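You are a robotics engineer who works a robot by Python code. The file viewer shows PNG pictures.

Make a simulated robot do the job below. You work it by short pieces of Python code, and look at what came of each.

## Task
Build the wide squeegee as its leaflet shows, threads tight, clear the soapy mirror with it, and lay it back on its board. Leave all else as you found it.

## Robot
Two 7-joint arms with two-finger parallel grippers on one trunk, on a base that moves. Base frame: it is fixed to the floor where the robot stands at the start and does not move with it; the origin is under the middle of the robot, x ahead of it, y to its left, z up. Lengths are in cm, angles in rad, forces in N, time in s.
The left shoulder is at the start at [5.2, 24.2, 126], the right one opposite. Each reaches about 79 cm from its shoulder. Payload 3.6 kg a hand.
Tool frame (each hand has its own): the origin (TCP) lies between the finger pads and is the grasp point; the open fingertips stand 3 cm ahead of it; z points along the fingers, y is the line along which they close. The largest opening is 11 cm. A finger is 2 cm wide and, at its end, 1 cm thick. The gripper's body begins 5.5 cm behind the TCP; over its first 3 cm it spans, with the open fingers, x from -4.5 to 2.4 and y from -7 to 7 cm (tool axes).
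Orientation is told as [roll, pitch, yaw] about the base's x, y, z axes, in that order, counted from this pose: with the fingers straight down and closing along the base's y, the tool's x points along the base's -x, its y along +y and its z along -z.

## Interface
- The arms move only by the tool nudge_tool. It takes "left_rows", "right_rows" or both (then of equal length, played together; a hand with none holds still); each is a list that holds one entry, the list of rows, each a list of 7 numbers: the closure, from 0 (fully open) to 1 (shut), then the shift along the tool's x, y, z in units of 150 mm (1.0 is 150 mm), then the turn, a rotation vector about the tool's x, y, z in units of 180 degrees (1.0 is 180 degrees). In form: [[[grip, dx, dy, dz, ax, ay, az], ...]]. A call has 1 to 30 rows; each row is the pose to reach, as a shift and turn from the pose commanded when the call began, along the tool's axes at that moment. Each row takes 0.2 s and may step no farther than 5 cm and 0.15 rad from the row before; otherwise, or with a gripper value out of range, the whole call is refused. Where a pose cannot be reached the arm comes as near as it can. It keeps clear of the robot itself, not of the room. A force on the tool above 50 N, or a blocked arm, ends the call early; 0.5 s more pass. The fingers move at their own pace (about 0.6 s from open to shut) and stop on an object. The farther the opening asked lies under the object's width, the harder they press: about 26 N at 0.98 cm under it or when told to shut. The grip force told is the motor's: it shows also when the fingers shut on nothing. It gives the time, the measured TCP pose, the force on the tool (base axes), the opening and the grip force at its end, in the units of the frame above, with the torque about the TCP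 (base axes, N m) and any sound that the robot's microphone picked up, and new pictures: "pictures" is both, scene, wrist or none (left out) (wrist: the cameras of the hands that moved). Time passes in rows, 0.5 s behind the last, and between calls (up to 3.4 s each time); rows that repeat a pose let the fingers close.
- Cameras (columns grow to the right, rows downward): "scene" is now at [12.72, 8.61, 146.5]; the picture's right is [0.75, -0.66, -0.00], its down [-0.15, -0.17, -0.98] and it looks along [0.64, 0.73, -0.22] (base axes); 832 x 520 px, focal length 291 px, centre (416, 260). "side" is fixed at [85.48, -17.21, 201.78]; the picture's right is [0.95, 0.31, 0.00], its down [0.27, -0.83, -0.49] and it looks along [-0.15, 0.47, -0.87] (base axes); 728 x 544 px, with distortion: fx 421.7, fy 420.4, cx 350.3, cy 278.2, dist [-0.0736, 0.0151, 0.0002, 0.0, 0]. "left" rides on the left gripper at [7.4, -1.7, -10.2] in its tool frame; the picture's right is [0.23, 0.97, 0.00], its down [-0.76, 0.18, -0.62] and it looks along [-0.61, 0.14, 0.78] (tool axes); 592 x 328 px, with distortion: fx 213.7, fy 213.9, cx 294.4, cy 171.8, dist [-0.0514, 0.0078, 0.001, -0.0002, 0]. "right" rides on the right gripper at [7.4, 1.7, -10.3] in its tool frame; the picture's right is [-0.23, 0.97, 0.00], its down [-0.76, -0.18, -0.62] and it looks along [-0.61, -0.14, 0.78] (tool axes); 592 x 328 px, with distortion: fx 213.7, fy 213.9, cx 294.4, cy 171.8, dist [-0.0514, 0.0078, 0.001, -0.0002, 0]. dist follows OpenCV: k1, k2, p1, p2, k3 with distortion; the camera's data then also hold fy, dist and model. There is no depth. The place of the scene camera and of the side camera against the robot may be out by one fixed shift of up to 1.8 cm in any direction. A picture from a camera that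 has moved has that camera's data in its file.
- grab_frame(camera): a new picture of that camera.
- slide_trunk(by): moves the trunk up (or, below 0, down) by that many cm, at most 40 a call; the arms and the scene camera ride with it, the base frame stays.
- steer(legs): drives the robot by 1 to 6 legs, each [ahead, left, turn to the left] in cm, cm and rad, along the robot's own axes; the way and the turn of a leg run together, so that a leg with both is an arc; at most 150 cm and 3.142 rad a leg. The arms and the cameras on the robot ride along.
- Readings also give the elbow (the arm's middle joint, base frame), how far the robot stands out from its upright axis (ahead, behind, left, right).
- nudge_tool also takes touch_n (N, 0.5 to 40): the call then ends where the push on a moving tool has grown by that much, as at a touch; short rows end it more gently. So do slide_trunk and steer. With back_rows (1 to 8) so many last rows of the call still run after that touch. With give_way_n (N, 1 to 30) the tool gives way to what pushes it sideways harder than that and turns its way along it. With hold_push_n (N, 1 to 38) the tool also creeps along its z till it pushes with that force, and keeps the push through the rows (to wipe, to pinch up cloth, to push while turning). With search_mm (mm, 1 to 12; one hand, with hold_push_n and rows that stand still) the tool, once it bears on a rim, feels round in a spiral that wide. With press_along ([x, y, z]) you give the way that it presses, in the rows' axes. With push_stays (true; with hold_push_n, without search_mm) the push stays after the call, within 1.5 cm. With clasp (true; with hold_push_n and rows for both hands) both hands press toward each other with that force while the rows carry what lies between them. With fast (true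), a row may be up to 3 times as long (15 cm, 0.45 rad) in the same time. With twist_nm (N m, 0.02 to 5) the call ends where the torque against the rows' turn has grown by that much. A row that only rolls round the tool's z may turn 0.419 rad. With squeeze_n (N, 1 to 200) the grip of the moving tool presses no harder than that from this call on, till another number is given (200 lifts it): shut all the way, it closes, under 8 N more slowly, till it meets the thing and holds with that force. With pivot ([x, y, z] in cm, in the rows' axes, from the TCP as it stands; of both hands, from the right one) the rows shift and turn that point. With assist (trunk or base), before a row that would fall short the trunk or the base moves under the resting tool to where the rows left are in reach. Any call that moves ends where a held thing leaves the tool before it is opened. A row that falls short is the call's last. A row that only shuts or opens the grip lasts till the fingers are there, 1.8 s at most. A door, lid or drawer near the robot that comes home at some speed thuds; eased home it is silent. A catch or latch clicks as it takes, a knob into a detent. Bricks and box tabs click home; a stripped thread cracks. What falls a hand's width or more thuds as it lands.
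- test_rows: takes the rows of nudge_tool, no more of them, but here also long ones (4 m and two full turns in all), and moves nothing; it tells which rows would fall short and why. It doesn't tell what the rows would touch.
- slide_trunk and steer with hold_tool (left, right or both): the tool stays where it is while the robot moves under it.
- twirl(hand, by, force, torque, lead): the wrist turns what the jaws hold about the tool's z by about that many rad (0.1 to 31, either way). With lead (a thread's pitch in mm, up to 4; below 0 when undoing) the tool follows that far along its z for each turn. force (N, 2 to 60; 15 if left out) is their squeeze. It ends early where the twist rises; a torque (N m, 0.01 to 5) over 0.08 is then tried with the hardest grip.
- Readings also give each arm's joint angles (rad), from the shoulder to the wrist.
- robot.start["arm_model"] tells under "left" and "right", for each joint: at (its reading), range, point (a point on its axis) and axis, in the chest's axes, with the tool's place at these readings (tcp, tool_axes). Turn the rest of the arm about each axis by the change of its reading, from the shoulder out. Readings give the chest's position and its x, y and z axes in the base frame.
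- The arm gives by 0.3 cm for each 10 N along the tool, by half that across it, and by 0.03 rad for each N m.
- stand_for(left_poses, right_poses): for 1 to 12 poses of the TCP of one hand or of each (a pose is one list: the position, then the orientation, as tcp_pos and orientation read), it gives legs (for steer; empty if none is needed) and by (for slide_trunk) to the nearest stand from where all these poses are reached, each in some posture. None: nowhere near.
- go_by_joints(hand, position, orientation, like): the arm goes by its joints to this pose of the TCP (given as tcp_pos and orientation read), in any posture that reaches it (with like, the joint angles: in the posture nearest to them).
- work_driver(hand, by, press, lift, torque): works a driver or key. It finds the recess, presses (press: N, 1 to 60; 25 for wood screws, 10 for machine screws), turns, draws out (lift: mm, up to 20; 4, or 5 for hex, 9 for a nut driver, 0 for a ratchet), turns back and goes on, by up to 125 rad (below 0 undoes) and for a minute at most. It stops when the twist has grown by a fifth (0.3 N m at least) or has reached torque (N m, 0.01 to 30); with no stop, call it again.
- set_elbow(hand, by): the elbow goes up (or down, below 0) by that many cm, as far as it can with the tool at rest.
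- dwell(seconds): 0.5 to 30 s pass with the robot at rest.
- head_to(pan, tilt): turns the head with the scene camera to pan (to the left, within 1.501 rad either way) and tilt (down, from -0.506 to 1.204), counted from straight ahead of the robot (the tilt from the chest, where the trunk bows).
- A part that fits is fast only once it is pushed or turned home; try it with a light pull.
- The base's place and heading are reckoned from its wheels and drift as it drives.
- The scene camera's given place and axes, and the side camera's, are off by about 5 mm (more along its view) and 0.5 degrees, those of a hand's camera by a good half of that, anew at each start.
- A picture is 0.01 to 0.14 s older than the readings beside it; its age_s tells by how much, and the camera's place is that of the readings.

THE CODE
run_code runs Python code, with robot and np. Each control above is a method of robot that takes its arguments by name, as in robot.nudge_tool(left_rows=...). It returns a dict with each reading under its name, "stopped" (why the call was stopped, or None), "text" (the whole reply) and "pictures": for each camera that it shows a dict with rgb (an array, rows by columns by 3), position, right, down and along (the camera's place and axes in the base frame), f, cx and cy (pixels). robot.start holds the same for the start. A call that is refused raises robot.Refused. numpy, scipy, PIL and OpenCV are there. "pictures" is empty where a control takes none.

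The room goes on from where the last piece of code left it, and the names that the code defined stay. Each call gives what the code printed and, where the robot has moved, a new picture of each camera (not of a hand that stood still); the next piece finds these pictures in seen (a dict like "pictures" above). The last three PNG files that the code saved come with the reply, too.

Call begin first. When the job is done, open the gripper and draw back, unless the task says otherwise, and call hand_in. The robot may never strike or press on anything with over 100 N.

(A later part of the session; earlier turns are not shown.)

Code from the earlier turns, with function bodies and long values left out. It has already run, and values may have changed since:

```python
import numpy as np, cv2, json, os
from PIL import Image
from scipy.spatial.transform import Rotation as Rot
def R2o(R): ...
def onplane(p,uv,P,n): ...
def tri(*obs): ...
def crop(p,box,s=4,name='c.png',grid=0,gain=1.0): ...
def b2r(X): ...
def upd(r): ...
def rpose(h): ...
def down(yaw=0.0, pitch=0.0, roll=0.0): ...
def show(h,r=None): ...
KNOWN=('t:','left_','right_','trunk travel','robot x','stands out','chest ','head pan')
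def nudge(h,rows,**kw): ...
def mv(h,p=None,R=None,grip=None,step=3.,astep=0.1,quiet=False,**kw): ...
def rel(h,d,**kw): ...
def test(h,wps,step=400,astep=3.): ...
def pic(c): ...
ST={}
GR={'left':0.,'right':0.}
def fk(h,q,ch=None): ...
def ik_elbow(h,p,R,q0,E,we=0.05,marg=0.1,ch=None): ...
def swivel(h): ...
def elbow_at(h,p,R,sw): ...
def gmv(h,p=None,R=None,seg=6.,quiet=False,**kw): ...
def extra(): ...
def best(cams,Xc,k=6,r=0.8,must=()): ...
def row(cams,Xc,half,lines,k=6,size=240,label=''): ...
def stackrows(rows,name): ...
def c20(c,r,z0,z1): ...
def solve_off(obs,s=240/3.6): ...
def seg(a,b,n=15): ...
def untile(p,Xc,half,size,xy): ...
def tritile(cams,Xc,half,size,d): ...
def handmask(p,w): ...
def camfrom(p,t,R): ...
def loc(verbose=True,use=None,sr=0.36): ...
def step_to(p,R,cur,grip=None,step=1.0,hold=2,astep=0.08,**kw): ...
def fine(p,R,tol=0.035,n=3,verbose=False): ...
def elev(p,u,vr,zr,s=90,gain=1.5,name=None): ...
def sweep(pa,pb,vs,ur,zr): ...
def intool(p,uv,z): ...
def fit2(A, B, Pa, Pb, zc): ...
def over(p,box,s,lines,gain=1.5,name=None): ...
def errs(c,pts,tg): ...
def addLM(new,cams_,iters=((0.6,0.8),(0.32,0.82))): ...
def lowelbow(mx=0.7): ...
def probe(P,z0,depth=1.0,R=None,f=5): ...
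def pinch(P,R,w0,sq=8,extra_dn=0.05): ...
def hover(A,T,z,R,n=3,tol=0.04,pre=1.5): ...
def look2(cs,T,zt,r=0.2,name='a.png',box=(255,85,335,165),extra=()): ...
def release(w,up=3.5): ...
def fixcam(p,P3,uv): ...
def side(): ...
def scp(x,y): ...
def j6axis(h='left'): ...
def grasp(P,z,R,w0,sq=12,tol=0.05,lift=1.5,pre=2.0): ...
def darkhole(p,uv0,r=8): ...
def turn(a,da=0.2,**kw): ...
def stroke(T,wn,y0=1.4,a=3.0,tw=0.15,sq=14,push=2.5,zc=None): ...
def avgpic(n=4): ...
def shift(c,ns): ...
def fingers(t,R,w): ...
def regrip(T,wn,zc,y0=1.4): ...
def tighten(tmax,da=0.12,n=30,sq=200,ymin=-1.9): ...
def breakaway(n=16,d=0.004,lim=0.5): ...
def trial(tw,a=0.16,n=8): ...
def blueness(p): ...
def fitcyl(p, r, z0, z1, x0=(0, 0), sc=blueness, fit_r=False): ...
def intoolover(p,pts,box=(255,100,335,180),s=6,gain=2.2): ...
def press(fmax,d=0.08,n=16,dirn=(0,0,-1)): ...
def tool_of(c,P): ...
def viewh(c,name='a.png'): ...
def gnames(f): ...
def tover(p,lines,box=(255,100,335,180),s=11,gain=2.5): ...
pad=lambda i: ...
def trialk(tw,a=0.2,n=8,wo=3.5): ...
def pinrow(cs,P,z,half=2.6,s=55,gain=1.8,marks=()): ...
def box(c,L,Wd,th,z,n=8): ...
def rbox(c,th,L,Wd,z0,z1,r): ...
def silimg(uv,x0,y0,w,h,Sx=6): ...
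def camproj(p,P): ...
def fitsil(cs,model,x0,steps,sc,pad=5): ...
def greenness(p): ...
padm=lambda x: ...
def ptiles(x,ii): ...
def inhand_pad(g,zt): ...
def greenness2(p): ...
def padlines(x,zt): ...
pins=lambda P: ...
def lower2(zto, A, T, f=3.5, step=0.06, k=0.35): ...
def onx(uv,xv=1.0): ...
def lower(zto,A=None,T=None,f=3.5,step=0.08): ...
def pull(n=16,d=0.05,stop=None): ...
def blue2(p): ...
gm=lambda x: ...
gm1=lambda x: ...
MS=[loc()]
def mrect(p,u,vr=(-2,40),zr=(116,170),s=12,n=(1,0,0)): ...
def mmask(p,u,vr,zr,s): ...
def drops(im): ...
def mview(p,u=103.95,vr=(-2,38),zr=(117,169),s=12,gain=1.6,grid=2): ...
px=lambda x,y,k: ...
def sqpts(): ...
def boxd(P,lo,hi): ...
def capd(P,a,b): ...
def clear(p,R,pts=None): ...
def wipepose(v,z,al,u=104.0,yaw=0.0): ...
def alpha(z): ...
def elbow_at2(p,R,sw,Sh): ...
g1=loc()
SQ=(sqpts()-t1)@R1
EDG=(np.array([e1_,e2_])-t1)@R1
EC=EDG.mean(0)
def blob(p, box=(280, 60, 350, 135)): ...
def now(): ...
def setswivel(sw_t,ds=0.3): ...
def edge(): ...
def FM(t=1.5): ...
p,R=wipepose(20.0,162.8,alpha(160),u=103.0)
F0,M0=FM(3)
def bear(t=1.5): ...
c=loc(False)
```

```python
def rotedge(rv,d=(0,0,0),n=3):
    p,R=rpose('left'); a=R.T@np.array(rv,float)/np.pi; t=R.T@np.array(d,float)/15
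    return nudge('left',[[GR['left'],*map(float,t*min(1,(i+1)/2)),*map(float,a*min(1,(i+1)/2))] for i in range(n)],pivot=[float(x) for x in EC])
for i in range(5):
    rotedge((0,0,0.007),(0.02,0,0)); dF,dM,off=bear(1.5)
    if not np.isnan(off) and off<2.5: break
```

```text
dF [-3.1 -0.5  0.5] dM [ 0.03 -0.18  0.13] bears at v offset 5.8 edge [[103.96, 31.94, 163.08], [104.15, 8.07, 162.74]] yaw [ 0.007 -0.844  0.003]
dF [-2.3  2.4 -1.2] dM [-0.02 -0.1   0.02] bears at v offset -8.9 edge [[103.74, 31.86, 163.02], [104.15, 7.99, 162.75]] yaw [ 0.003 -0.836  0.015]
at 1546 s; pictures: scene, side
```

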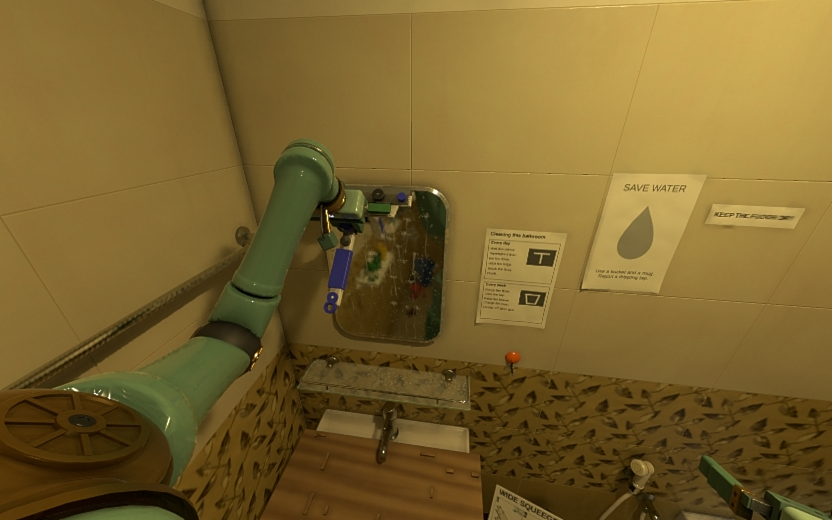

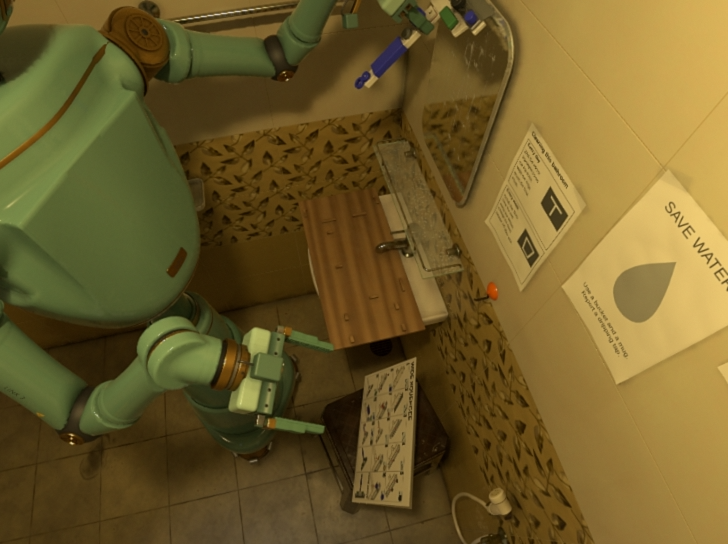

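```python
rotedge((0,0,-0.005)); bear(1.0)
def strokedown(z1,push=4.0,dz=1.2,v1=None,al=alpha,hold=2):
    p,R=rpose('left'); e0=p+R@EC; z0=e0[2]; n=int(np.ceil(abs(z0-z1)/dz)); rows=[]
    assert n+hold+1<=30
    for i in [0]+list(range(1,n+1))+[n]*hold:
        z=z0+(z1-z0)*i/n; dv=0 if v1 is None else (v1-e0[1])*i/n
        t=R.T@np.array([0,dv,z-z0])/15; a=R.T@np.array([0,al(z)-al(z0),0])/np.pi
        rows.append([1.0,*map(float,t),*map(float,a)])
    r=nudge('left',rows,hold_push_n=push,press_along=[float(x) for x in R.T@np.array([1.,0,0])],pivot=[float(x) for x in EC])
    show('left'); print('edge',edge().round(2).tolist(),now()); return r
r=strokedown(149.0)
dF=b2r(ST['left_force'])-F0; print(dF,b2r(ST['left_moment'])-M0)
bear(1.0); c=loc(False); print(blob(c)); m2=pic('scene')
Image.fromarray(np.hstack([mview(m2,s=18),np.pad(crop(c,(60,0,420,230),2,None,grid=20,gain=2.0),((0,936-460),(0,0),(0,0)))])).save('a.png')
```

```text
dF [-2.4 -0.8 -0.6] dM [ 0.06 -0.13  0.05] bears at v offset 5.1 edge [[103.84, 31.85, 163.05], [104.02, 7.98, 162.75]] yaw [ 0.005 -0.836  0.004]
t=1550.7 left room p=[ 94.997  19.907 143.42 ] o=[ 0.004 -0.843  0.004] F=[-3.564 -0.346 -4.   ] M=[-0.006 -0.089 -0.05 ] w=3.14 gf=26.1 elbow=[ 60.287  30.613 138.57 ] q=[0.257, 0.719, 0.283, 1.941, 0.967, -1.864, 1.019] stopped=None
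edge [[104.18, 31.83, 149.24], [104.34, 7.96, 148.95]] {'shelf': 20.5, 'tap': 33.6, 'lwall': 17.1, 'bar': 10.4, 'glass': 0.9, 'upper': 19.0, 'fore': 14.0, 'elb_v': 30.6, 'elb_bar': 10.8}
[-3.671  0.065 -1.1  ] [ 0.002 -0.175 -0.04 ]
dF [-4.1  0.1 -1.8] dM [-0.   -0.21 -0.03] bears at v offset -0.9 edge [[104.17, 31.83, 149.25], [104.37, 7.96, 148.93]] yaw [ 0.006 -0.843  0.004]
[np.int64(53), np.int64(58), np.int64(61)]
at 1552 s; pictures: scene, left, side, a.png
```

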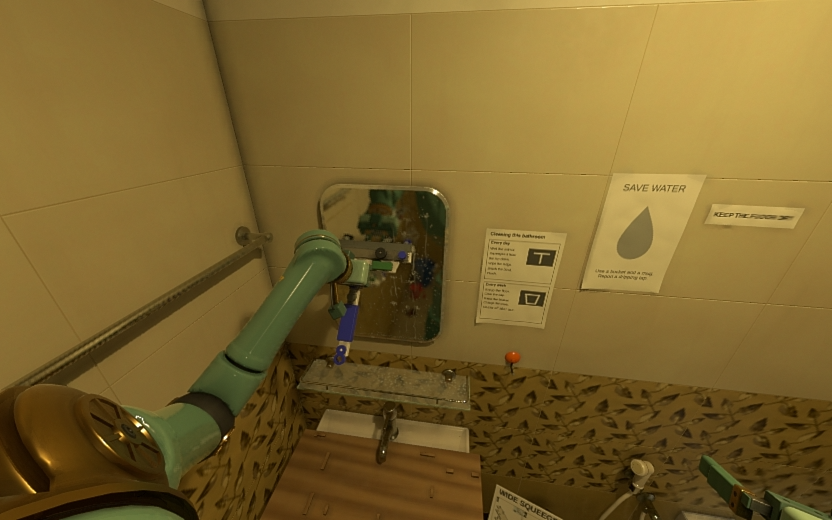

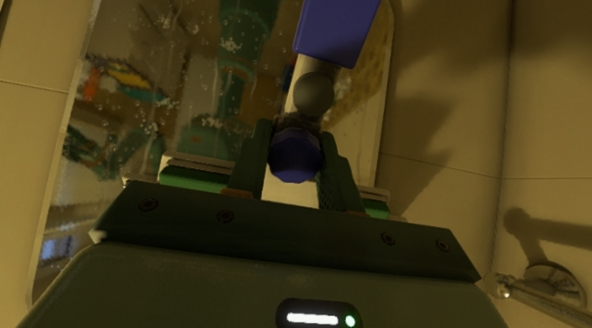

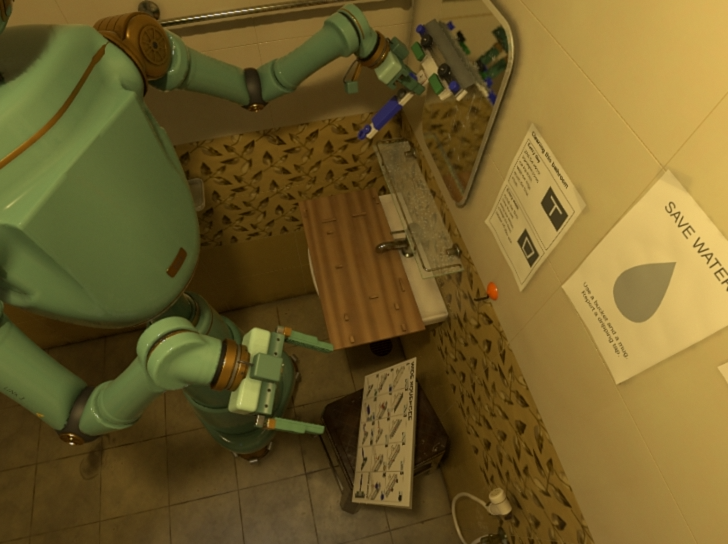

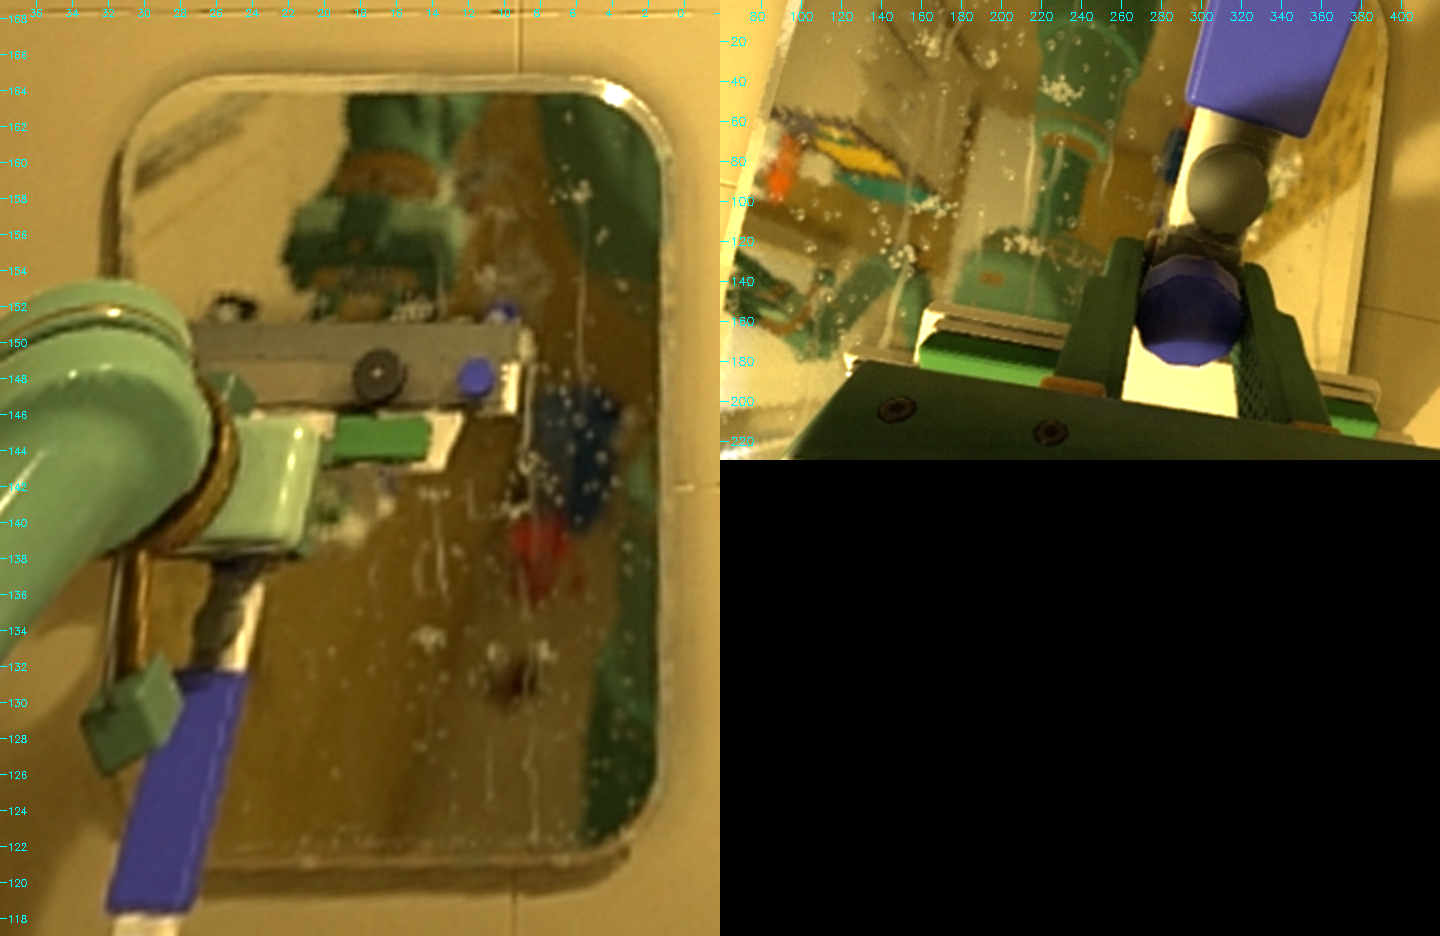

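```python
SQ0=SQ.copy(); EDG0=EDG.copy(); PIV=np.array([0,0,2.85]); DEL=0.0
def setdel(d):
    global SQ,EDG,EC,DEL
    DEL=d; Rd=Rot.from_rotvec([0,-d,0]).as_matrix()
    SQ=(SQ0-PIV)@Rd.T+PIV; EDG=(EDG0-PIV)@Rd.T+PIV; EC=EDG.mean(0)
setdel(0.04); print(edge())
from scipy.optimize import brentq
def fitdel(ug=103.97):
    def f(d): setdel(d); return edge()[:,0].mean()-ug
    d=brentq(f,-0.3,0.6); setdel(d); print('tipped in hand',round(d,3)); return d
fitdel()
```

```text
[[103.859  31.827 149.531]
 [104.062   7.959 149.212]]
tipped in hand 0.039
at 1552 s; pictures: none, as the robot has not moved
```

```python
r=strokedown(131.0,push=3.0,dz=1.3)
print(b2r(ST['left_force'])-F0,b2r(ST['left_moment'])-M0); fitdel()
c=loc(False); print(blob(c)); m2=pic('scene')
Image.fromarray(np.hstack([mview(m2,s=18),np.pad(crop(c,(60,0,420,230),2,None,grid=20,gain=2.0),((0,936-460),(0,0),(0,0)))])).save('a.png')
```

```text
t=1555.6 left room p=[ 95.519  19.949 124.96 ] o=[ 0.005 -0.84   0.007] F=[-2.686 -0.628 -3.7  ] M=[-0.007  0.027  0.06 ] w=3.14 gf=26.2 elbow=[ 54.265  29.772 134.55 ] q=[0.033, 0.579, 0.178, 1.649, 0.525, -1.182, 0.82] stopped=None
edge [[104.37, 31.9, 131.03], [104.63, 8.03, 130.72]] {'shelf': 5.9, 'tap': 15.8, 'lwall': 17.0, 'bar': 21.7, 'glass': 0.5, 'upper': 32.1, 'fore': 13.7, 'elb_v': 29.8, 'elb_bar': 14.6}
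[-2.793 -0.218 -0.8  ] [ 0.001 -0.058  0.07 ]
tipped in hand 0.105
[np.int64(50), np.int64(55), np.int64(60)]
at 1556 s; pictures: scene, left, side, a.png
```

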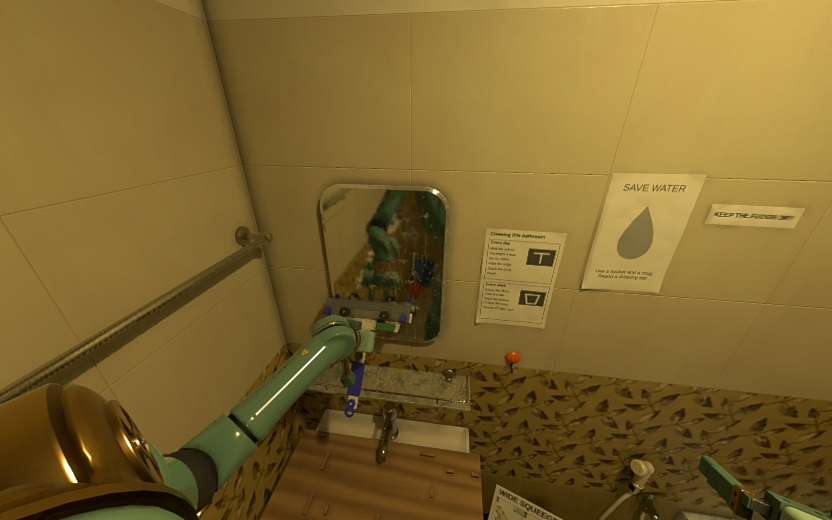

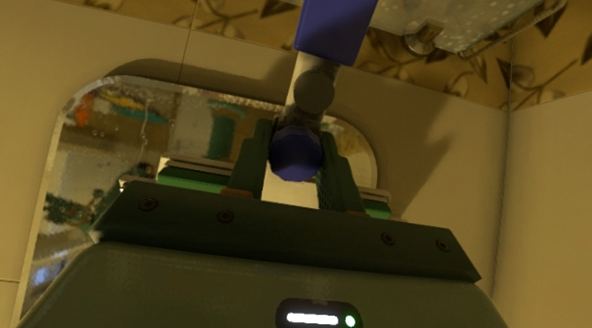

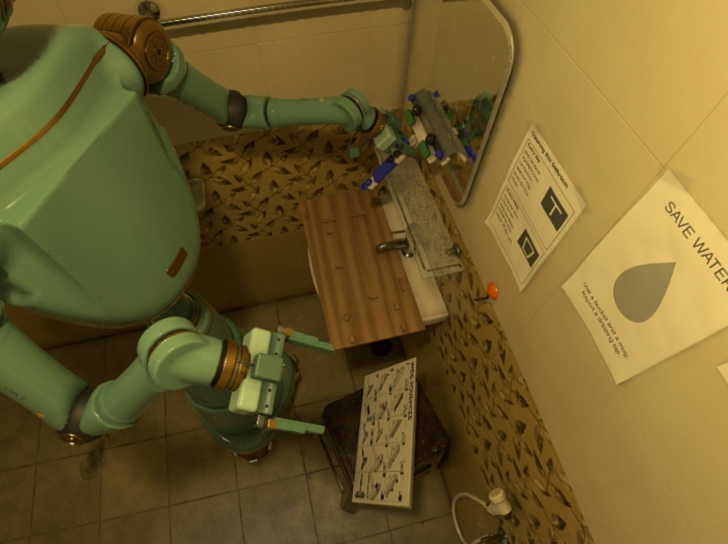

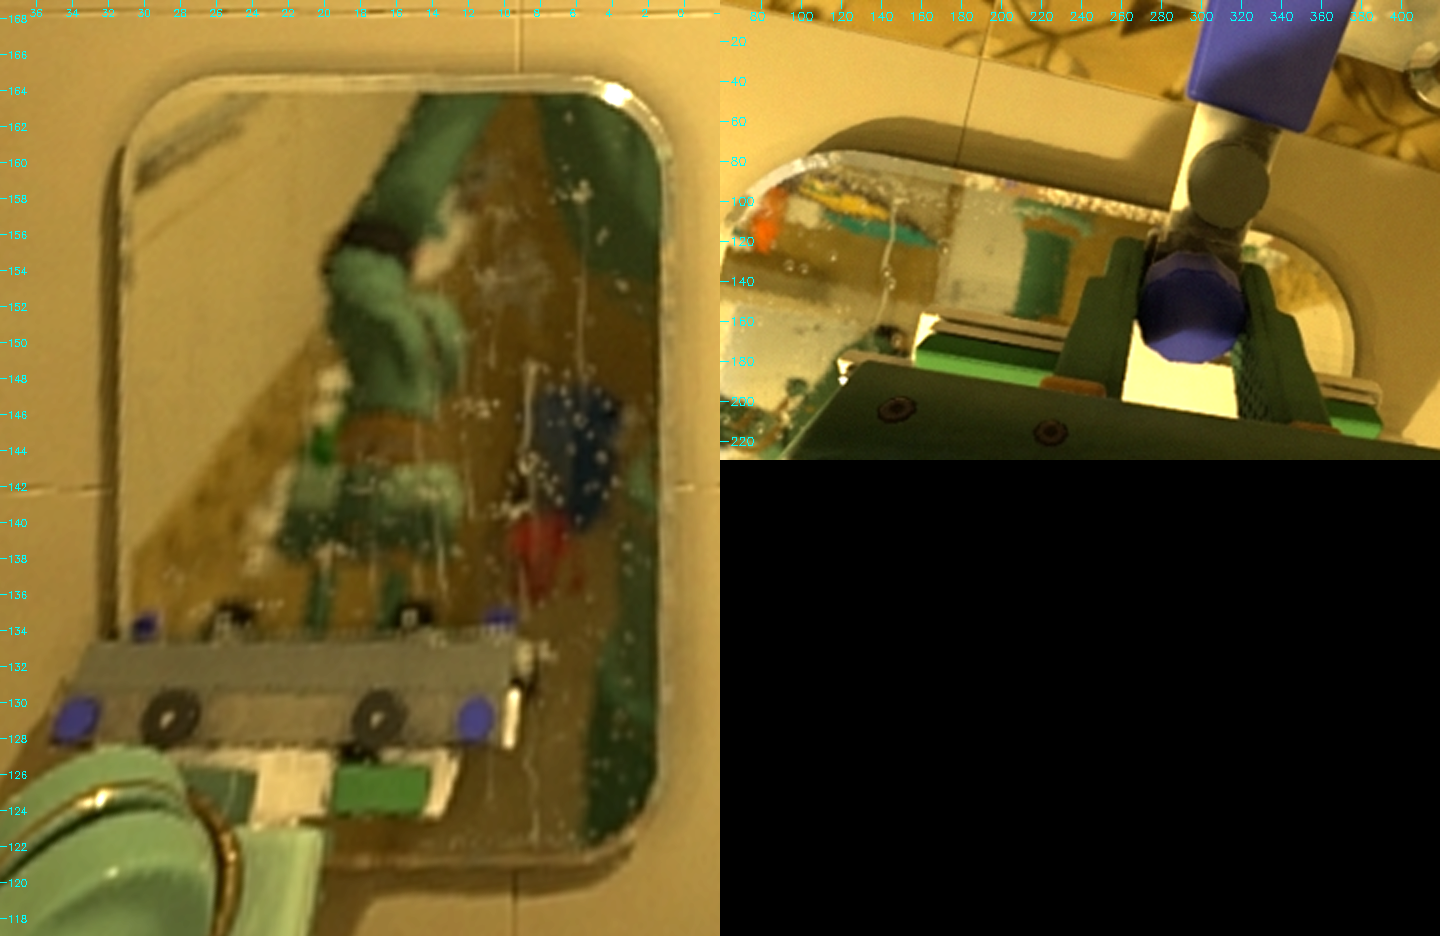

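```python
rel('left',(-3.5,0,0),step=0.5)
INS=[]
for v,z in [(26,150),(27,168)]:
    R=down(0,-1.1); p=np.array([90.,v,z-6]); print(clear(p,R),test('left',[(p,R)]))
    if z>160: upd(robot.set_elbow(hand='left',by=-3))
    gmv('left',p,R,step=1.5,touch_n=5); print(now()); INS.append(loc(False))
m3=pic('scene')
Image.fromarray(np.hstack([mview(INS[0],vr=(-2,32),zr=(124,166),s=20,gain=1.8),mview(INS[1],vr=(-2,32),zr=(124,166),s=20,gain=1.8)])).save('a.png')
```

```text
t=1557.3 left room p=[ 91.963  19.853 124.99 ] o=[ 0.005 -0.84   0.007] F=[-0.518  0.303 -2.9  ] M=[-0.033  0.043  0.02 ] w=3.14 gf=26.7 elbow=[ 51.325  30.648 133.95 ] q=[-0.082, 0.548, 0.223, 1.794, 0.513, -1.229, 0.86] stopped=None
{'shelf': 17.8, 'tap': 32.5, 'lwall': 11.0, 'bar': 4.1, 'glass': 8.0} every row is in reach
t=1567.1 left room p=[ 90.095  26.001 143.92 ] o=[ 0.008 -1.099 -0.01 ] F=[ 0.512  0.28  -2.8  ] M=[-0.009  0.063 -0.03 ] w=3.14 gf=25.3 elbow=[ 50.927  36.931 137.54 ] q=[-0.23, 0.716, 0.614, 2.182, 0.805, -1.412, 0.873] stopped=None
{'shelf': 17.7, 'tap': 32.4, 'lwall': 11.1, 'bar': 4.2, 'glass': 7.9, 'upper': 29.0, 'fore': 13.3, 'elb_v': 36.8, 'elb_bar': 8.0}
{'shelf': 34.9, 'tap': 49.9, 'lwall': 10.0, 'bar': 12.4, 'glass': 8.0} every row is in reach
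t=1577.0 left room p=[ 90.081  26.867 160.46 ] o=[-0.039 -1.085  0.034] F=[ 0.396 -0.116 -3.7  ] M=[ 0.028  0.088 -0.01 ] w=3.14 gf=25.8 elbow=[ 61.131  36.782 144.87 ] q=[0.241, 0.97, 0.634, 2.15, 1.346, -2.058, 1.114] stopped=stopped in row 4 (left hand): the arm was blocked (forearm on something outside); the commanded pose is now the measured one
   >> the left forearm leant on something, up to 53 N | hardest press of base, trunk or arm so far: 53 N | stops so far: 1 | stopped in row 4 (left hand): the arm was blocked (forearm on something outside); the commanded pose is now the measured one
t=1577.0 left room p=[ 90.081  26.867 160.46 ] o=[-0.039 -1.085  0.034] F=[ 0.396 -0.116 -3.7  ] M=[ 0.028  0.088 -0.01 ] w=3.14 gf=25.8 elbow=[ 61.131  36.782 144.87 ] q=[0.241, 0.97, 0.634, 2.15, 1.346, -2.058, 1.114] stopped=stopped in row 4 (left hand): the arm was blocked (forearm on something outside); the commanded pose is now the measured one
   >> the left forearm leant on something, up to 53 N | hardest press of base, trunk or arm so far: 53 N | stops so far: 1 | stopped in row 4 (left hand): the arm was blocked (forearm on something outside); the commanded pose is now the measured one
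Traceback (most recent call last):
  File "code184", line 6, in <module>
    gmv('left',p,R,step=1.5,touch_n=5); print(now()); INS.append(loc(False))
    ~~~^^^^^^^^^^^^^^^^^^^^^^^^^^^^^^^
  File "code27", line 16, in gmv
    if r['stopped'] or 'short' in extra(): show(h); raise RuntimeError('stopped/short')
                                                    ^^^^^^^^^^^^^^^^^^^^^^^^^^^^^^^^^^^
RuntimeError: stopped/short
at 1577 s; hardest press of base, trunk or arm so far: 53 N; pictures: scene, left, side
```

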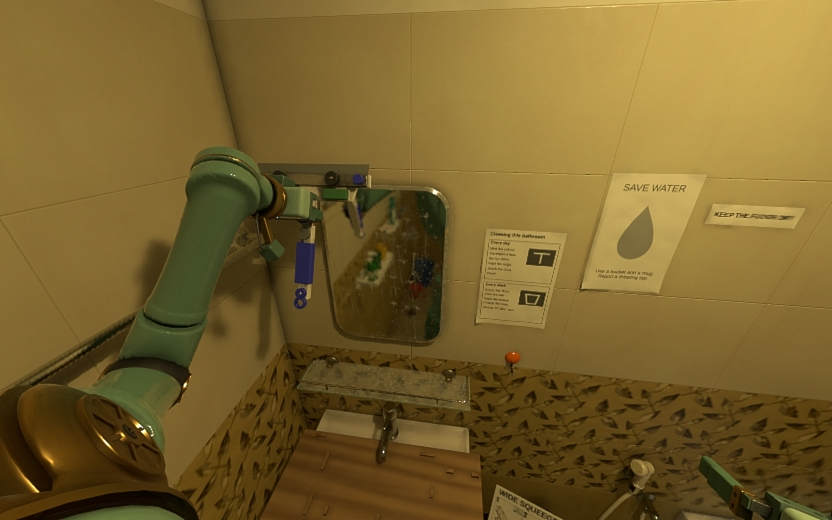

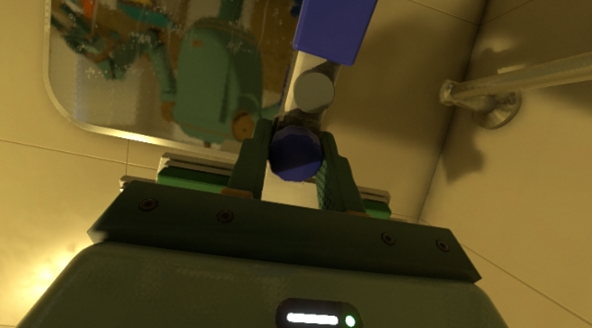

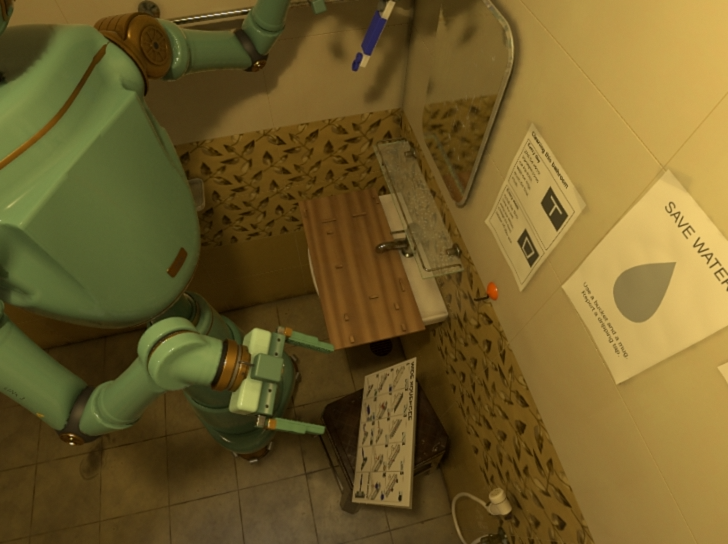

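```python
cbar=loc(False); qb=np.array(ST['left_joint angles']); ptsb=fk('left',qb)[2]; print(ptsb.round(1))
r=rel('left',(0,-1.0,-3.0),step=0.6)
r=rel('left',(0,-4.0,-1.5),step=0.8); print(swivel('left'),now())
cb2=loc(False)
Image.fromarray(np.vstack([crop(q,(392,20,592,180),4,None,grid=10,gain=1.8) for q in (cbar,cb2)])).save('a.png')
```

```text
[[ 39.1  10.5 160.1]
 [ 42.5  16.4 160.1]
 [ 47.4  22.5 155. ]
 [ 61.1  36.6 144.9]
 [ 66.6  34.5 152.6]
 [ 73.2  26.9 169.4]
 [ 78.1  26.9 166.8]]
t=1578.6 left room p=[ 90.042  25.812 157.57 ] o=[-0.038 -1.085  0.034] F=[-0.324 -0.158 -3.   ] M=[0.006 0.089 0.01 ] w=3.14 gf=25.7 elbow=[ 59.932  35.526 142.54 ] q=[0.188, 0.885, 0.625, 2.19, 1.243, -2.002, 1.072] stopped=None
   >> hardest press of base, trunk or arm so far: 53 N | stops so far: 1
t=1580.4 left room p=[ 89.967  21.788 155.99 ] o=[-0.038 -1.085  0.034] F=[-0.812  0.592 -3.4  ] M=[-0.027  0.132 -0.01 ] w=3.14 gf=26.2 elbow=[ 60.316  34.699 142.2  ] q=[0.218, 0.876, 0.468, 2.236, 1.157, -2.004, 1.187] stopped=None
   >> hardest press of base, trunk or arm so far: 53 N | stops so far: 1
0.616581705315657 {'shelf': 29.2, 'tap': 43.1, 'lwall': 15.2, 'bar': 10.8, 'glass': 7.9, 'upper': 18.7, 'fore': 13.3, 'elb_v': 34.7, 'elb_bar': 5.6}
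at 1580 s; hardest press of base, trunk or arm so far: 53 N; pictures: scene, left, side, a.png
```

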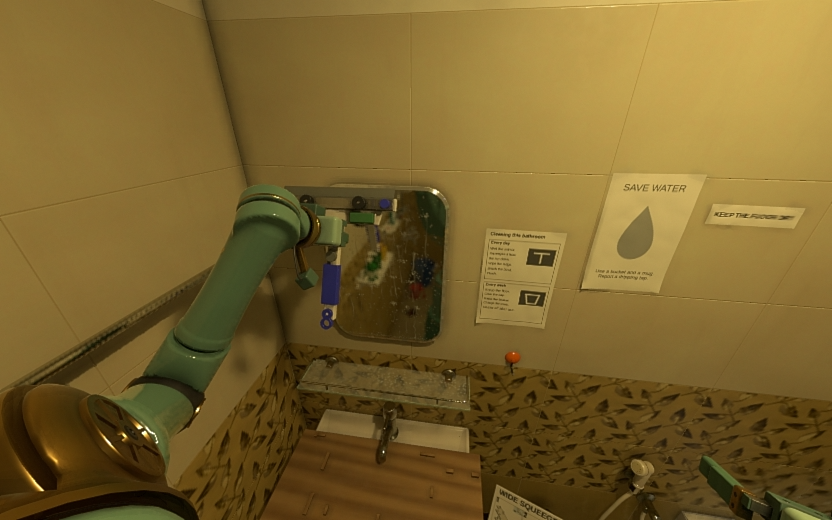

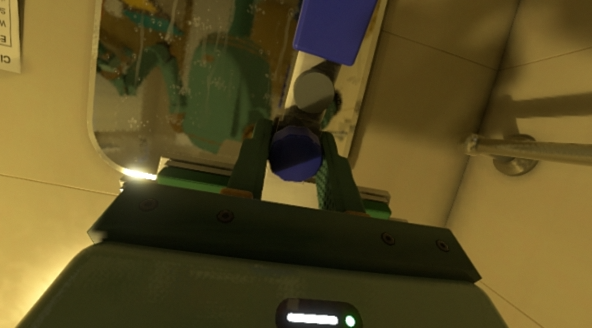

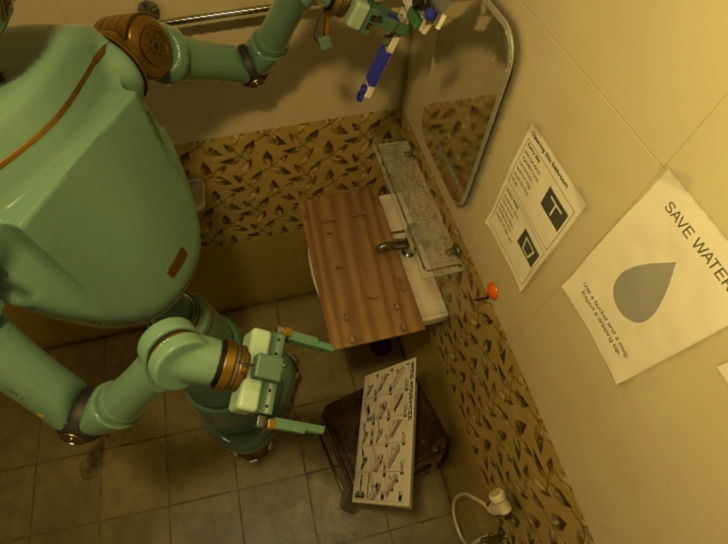

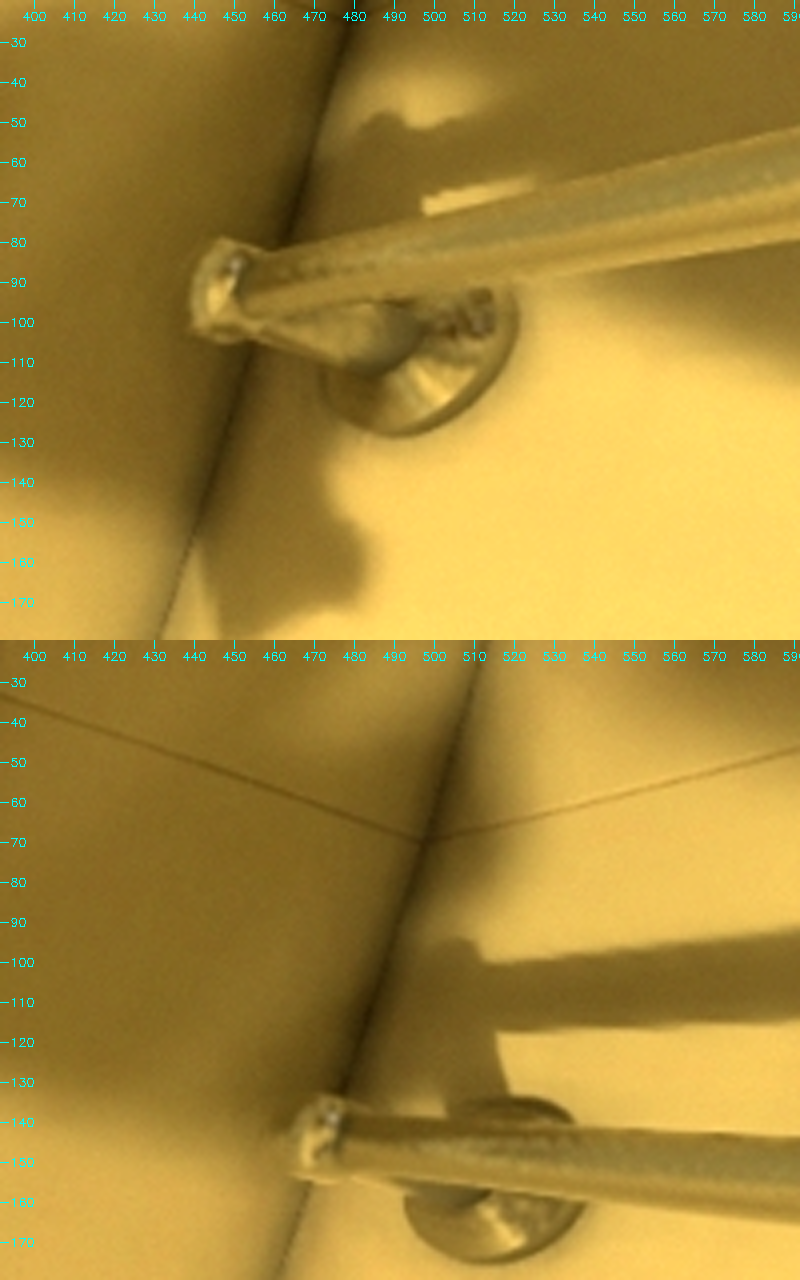

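```python
print(tri((cbar,(448,92)),(cb2,(472,144)))); print(KNOWN)
Bend=tri((cbar,(448,92)),(cb2,(472,144)))[0]
for q,uv in ((cbar,(590,66)),(cb2,(590,154.5))): print(onplane(q,uv,Bend,(0,1,0)))
BAR=(np.array([30,Bend[1],Bend[2]]),np.array([Bend[0],Bend[1],Bend[2]]))
def armbar(pts):
    P=np.vstack([seg(pts[i],pts[i+1],8) for i in range(1,6)]); return capd(P,*BAR)
DB=armbar(ptsb); print('axis distance at contact',DB,'now',armbar(fk('left',ST['left_joint angles'])[2]))
print(ST['text'] if 'text' in ST else '')
```

```text
(array([ 98.616,  42.45 , 150.947]), [0.01, 0.01])
('t:', 'left_', 'right_', 'trunk travel', 'robot x', 'stands out', 'chest ', 'head pan')
[ 88.097  42.45  151.052]
[ 89.139  42.45  150.954]
axis distance at contact 7.247281576380706 now 10.816843393043028
t: 1580.4
left_tcp_pos: [66.61, 64.28, 155.99]
left_orientation: [-0.038, -1.085, 0.564]
left_force: [-1.0, 0.1, -3.4]
left_moment: [-0.09, 0.1, -0.01]
left_gripper_width: 3.14
left_finger_force: 26.2
left_joint angles: [0.218, 0.876, 0.468, 2.236, 1.157, -2.004, 1.187]
left_elbow: [34.5, 60.43, 142.2]
right_tcp_pos: [74.03, -3.98, 140.07]
right_orientation: [0.077, -1.03, 0.155]
right_force: [0.5, 0.7, -0.3]
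right_moment: [0.03, 0.01, 0.06]
right_gripper_width: 10.99
right_finger_force: 0.1
right_joint angles: [0.237, 0.222, -0.302, 2.241, 0.614, -1.632, 0.759]
right_elbow: [39.16, -18.32, 131.28]
left joints allow a turn about the tool's z of: [4.363, -6.109]
trunk travel left (down, up): [-71.5, 4.8]
robot x, y, heading: [26.6, 11.19, 0.007]
stands out: [51.6, 28.2, 56.3, 36.4]
chest position: [26.64, 11.45, 160.11]
chest axes: [[0.9999, 0.0108, -0.0011], [-0.0108, 0.9999, -0.0004], [0.0011, 0.0004, 1.0]]
head pan, tilt: [0.679, 0.452]
hardest press of base, trunk or arm so far: 53 N
stops so far: 1
at 1580 s; hardest press of base, trunk or arm so far: 53 N; pictures: none, as the robot has not moved
```

```python
KNOWN=KNOWN+('hardest press','stops so far')
def predict(p,R,dsw=0.15):
    q,e=ik_elbow('left',np.array(p,float),R,np.array(ST['left_joint angles']),elbow_at('left',p,R,swivel('left')+dsw)); return fk('left',q)[2],q,e
def smv(p,R,seg_=6.0,dmin=11.0,**kw):
    p=np.array(p,float); kw.setdefault('step',1.5)
    for it in range(40):
        p0,R0_=rpose('left'); rv=Rot.from_matrix(R0_.T@R).as_rotvec(); f=min(1.,seg_/max(np.linalg.norm(p-p0),1e-6),0.4/max(np.linalg.norm(rv),1e-6))
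        pi=p0+(p-p0)*f; Ri=R0_@Rot.from_rotvec(rv*f).as_matrix()
        for k in range(4):
            pts,q,e=predict(pi,Ri)
            if armbar(pts)>dmin and pts[3][1]<38: break
            if k==3 or swivel('left')<0.2: show('left'); raise RuntimeError('arm guard %.1f'%armbar(pts))
            upd(robot.set_elbow(hand='left',by=-1.5))
        cl=clear(pi,Ri,pts)
        if min(cl['shelf'],cl['tap'],cl['lwall'],cl['bar'],cl['upper'],cl['fore'])<1.5: raise RuntimeError(str(cl))
        r=mv('left',pi,Ri,quiet=True,**kw)
        if r['stopped'] or 'short' in extra(): show('left'); raise RuntimeError('stopped/short')
        if f>=1: break
    show('left'); print('   swivel %.2f bar %.1f'%(swivel('left'),armbar(fk('left',ST['left_joint angles'])[2])))
upd(robot.set_elbow(hand='left',by=-2.5)); show('left'); print(swivel('left'),armbar(fk('left',ST['left_joint angles'])[2]))
Image.fromarray(np.hstack([mview(INS[0],vr=(-2,32),zr=(124,166),s=20,gain=2.0),mview(cb2,vr=(-2,32),zr=(124,166),s=20,gain=2.0)])).save('a.png')
Image.fromarray(np.hstack([mview(MS[1],vr=(-2,32),zr=(124,166),s=20,gain=1.8),mview(cbar,vr=(-2,32),zr=(124,166),s=20,gain=2.0)])).save('b.png')
```

```text
t=1581.3 left room p=[ 90.111  21.854 155.93 ] o=[-0.038 -1.085  0.038] F=[ 0.669 -0.044 -3.6  ] M=[-0.003  0.094  0.   ] w=3.14 gf=26.0 elbow=[ 61.695  29.753 139.79 ] q=[0.344, 0.707, 0.489, 2.236, 1.131, -2.138, 1.075] stopped=None
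0.39583429086488525 14.841276773883557
at 1581 s; hardest press of base, trunk or arm so far: 53 N; pictures: scene, side, a.png, b.png
```

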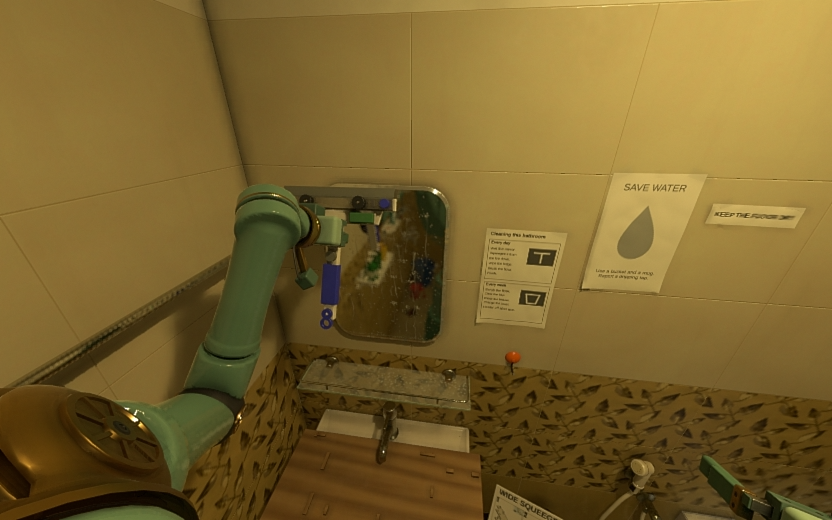

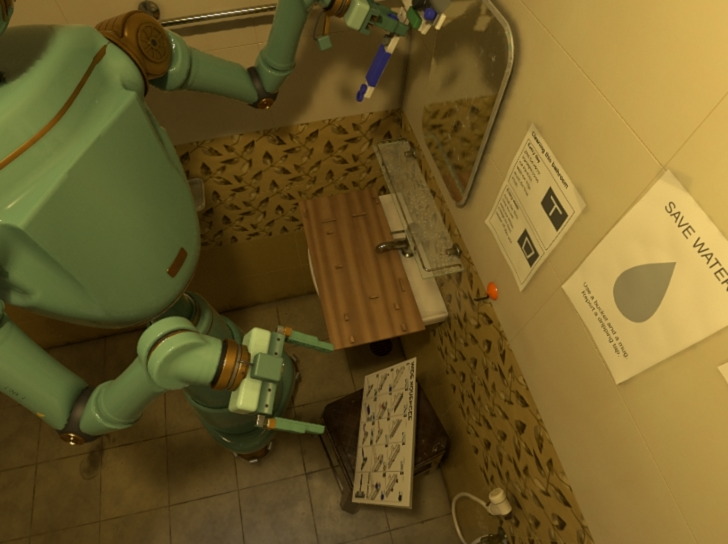

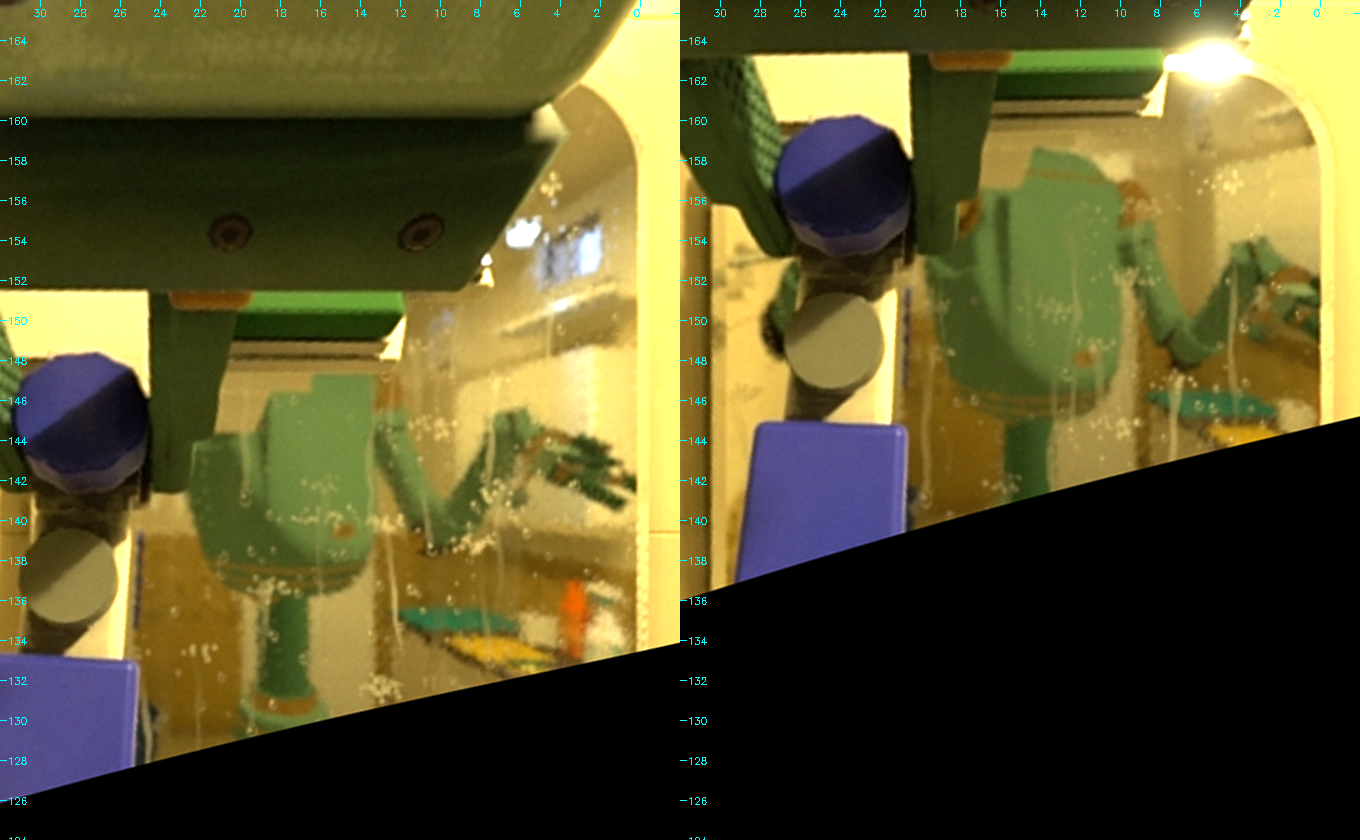

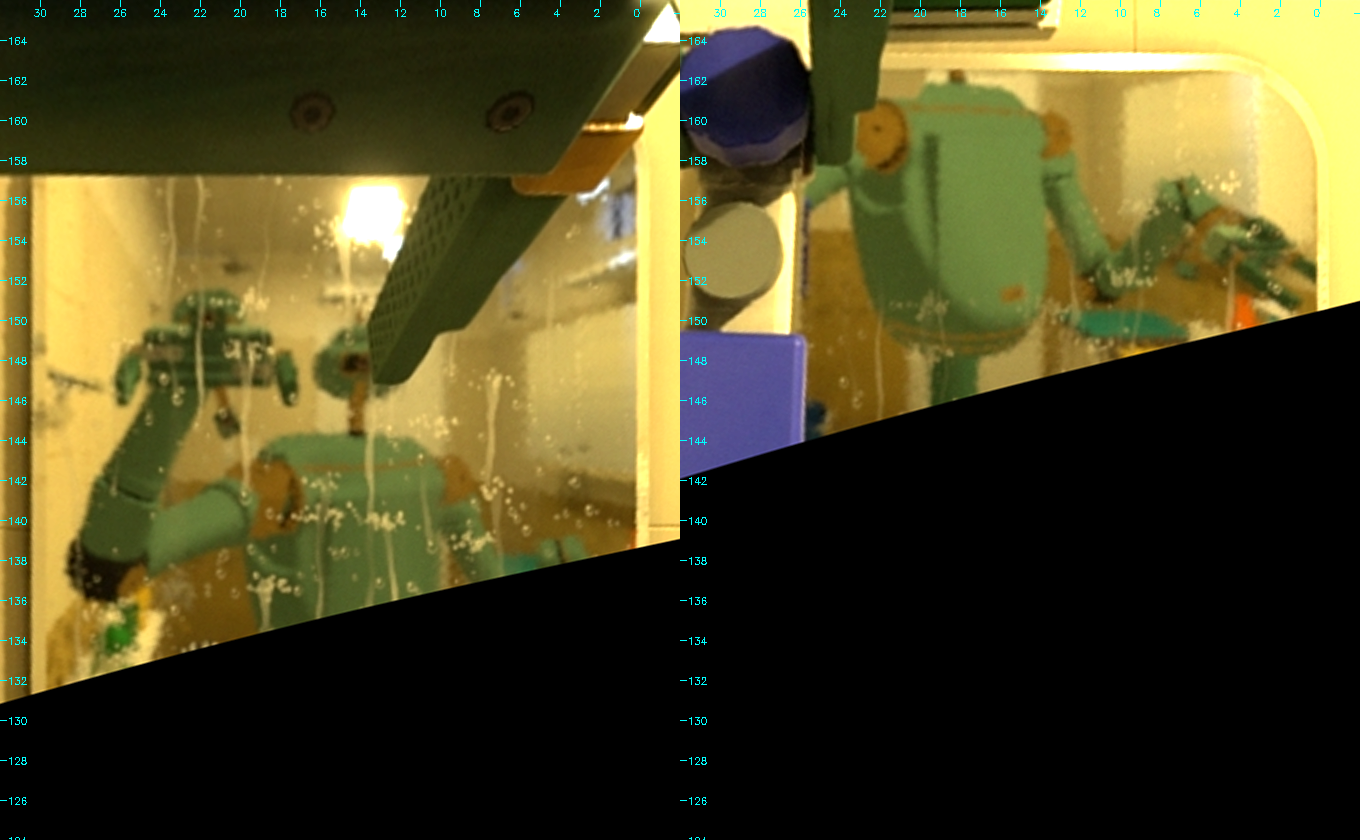

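```python
YAW=0.008
def wipepose(v,z,al,u=103.97,yaw=None):
    R=down(YAW if yaw is None else yaw,-(np.pi/2-al-DEL)); return np.array([u,v,z])-R@EC,R
def land(v,z,al,f=2.0):
    global F0,M0
    p,R=wipepose(v,z,al,u=101.5); smv(p,R)
    p,R=wipepose(v,z,al,u=103.2); mv('left',p,R,step=0.5,touch_n=3,quiet=True)
    F0,M0=FM(1.5)
    r=rel('left',(1.6,0,0),step=0.08,touch_n=f,quiet=True); print('touch',bool(r['stopped']),edge().round(2).tolist())
    if r['stopped']: fitdel(103.9)
    return bool(r['stopped'])
def inspect_(v,zt,pitch=-1.1,u=90.):
    smv((u,v,zt),down(0,pitch)); return loc(False)
A50=lambda z:np.radians(50)
if land(19.5,153,A50(0)):
    r=strokedown(141.0,push=4.0,dz=0.55,al=A50,hold=1)
    dF=b2r(ST['left_force'])-F0; dM=b2r(ST['left_moment'])-M0; print(dF,dM); rel('left',(-0.1,0,0),quiet=True); fitdel()
rel('left',(-3,0,0),step=0.6,quiet=True)
c=inspect_(23,149); print(blob(c))
Image.fromarray(np.hstack([mview(INS[0],vr=(-2,32),zr=(128,160),s=20,gain=2.0),mview(c,vr=(-2,32),zr=(128,160),s=20,gain=2.0)])).save('a.png')
```

```text
t=1584.3 left room p=[ 91.768  19.62  149.03 ] o=[ 0.003 -0.589 -0.   ] F=[-0.634 -0.092 -4.   ] M=[-0.014  0.055  0.03 ] w=3.14 gf=26.4 elbow=[ 65.     30.389 143.7  ] q=[0.51, 0.829, 0.204, 1.929, 1.63, -2.576, 1.515] stopped=None
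   swivel 0.56 bar 13.9
touch True [[103.73, 31.38, 153.15], [103.95, 7.51, 153.01]]
tipped in hand 0.096
t=1594.5 left room p=[ 94.933  19.423 136.89 ] o=[-0.004 -0.599  0.015] F=[-1.821  0.255 -3.   ] M=[ 0.039 -0.151  0.07 ] w=3.14 gf=25.8 elbow=[ 60.862  29.893 138.62 ] q=[0.291, 0.714, 0.201, 1.777, 1.089, -1.962, 1.07] stopped=None
edge [[104.58, 31.43, 141.04], [104.85, 7.56, 140.9]] {'shelf': 17.8, 'tap': 29.6, 'lwall': 17.5, 'bar': 14.2, 'glass': 0.6, 'upper': 18.9, 'fore': 13.5, 'elb_v': 30.0, 'elb_bar': 11.3}
[-1.446  0.499  0.6  ] [ 0.01  -0.261  0.06 ]
tipped in hand 0.173
t=1600.4 left room p=[ 90.143  22.82  148.96 ] o=[-0.005 -1.097  0.008] F=[-1.598  0.241 -3.4  ] M=[0.001 0.081 0.   ] w=3.14 gf=26.2 elbow=[ 55.729  31.162 136.05 ] q=[0.086, 0.618, 0.555, 2.241, 0.897, -1.785, 0.883] stopped=None
   swivel 0.46 bar 15.7
[np.int64(47), np.int64(53), np.int64(58)]
at 1600 s; hardest press of base, trunk or arm so far: 53 N; pictures: scene, left, side, a.png
```

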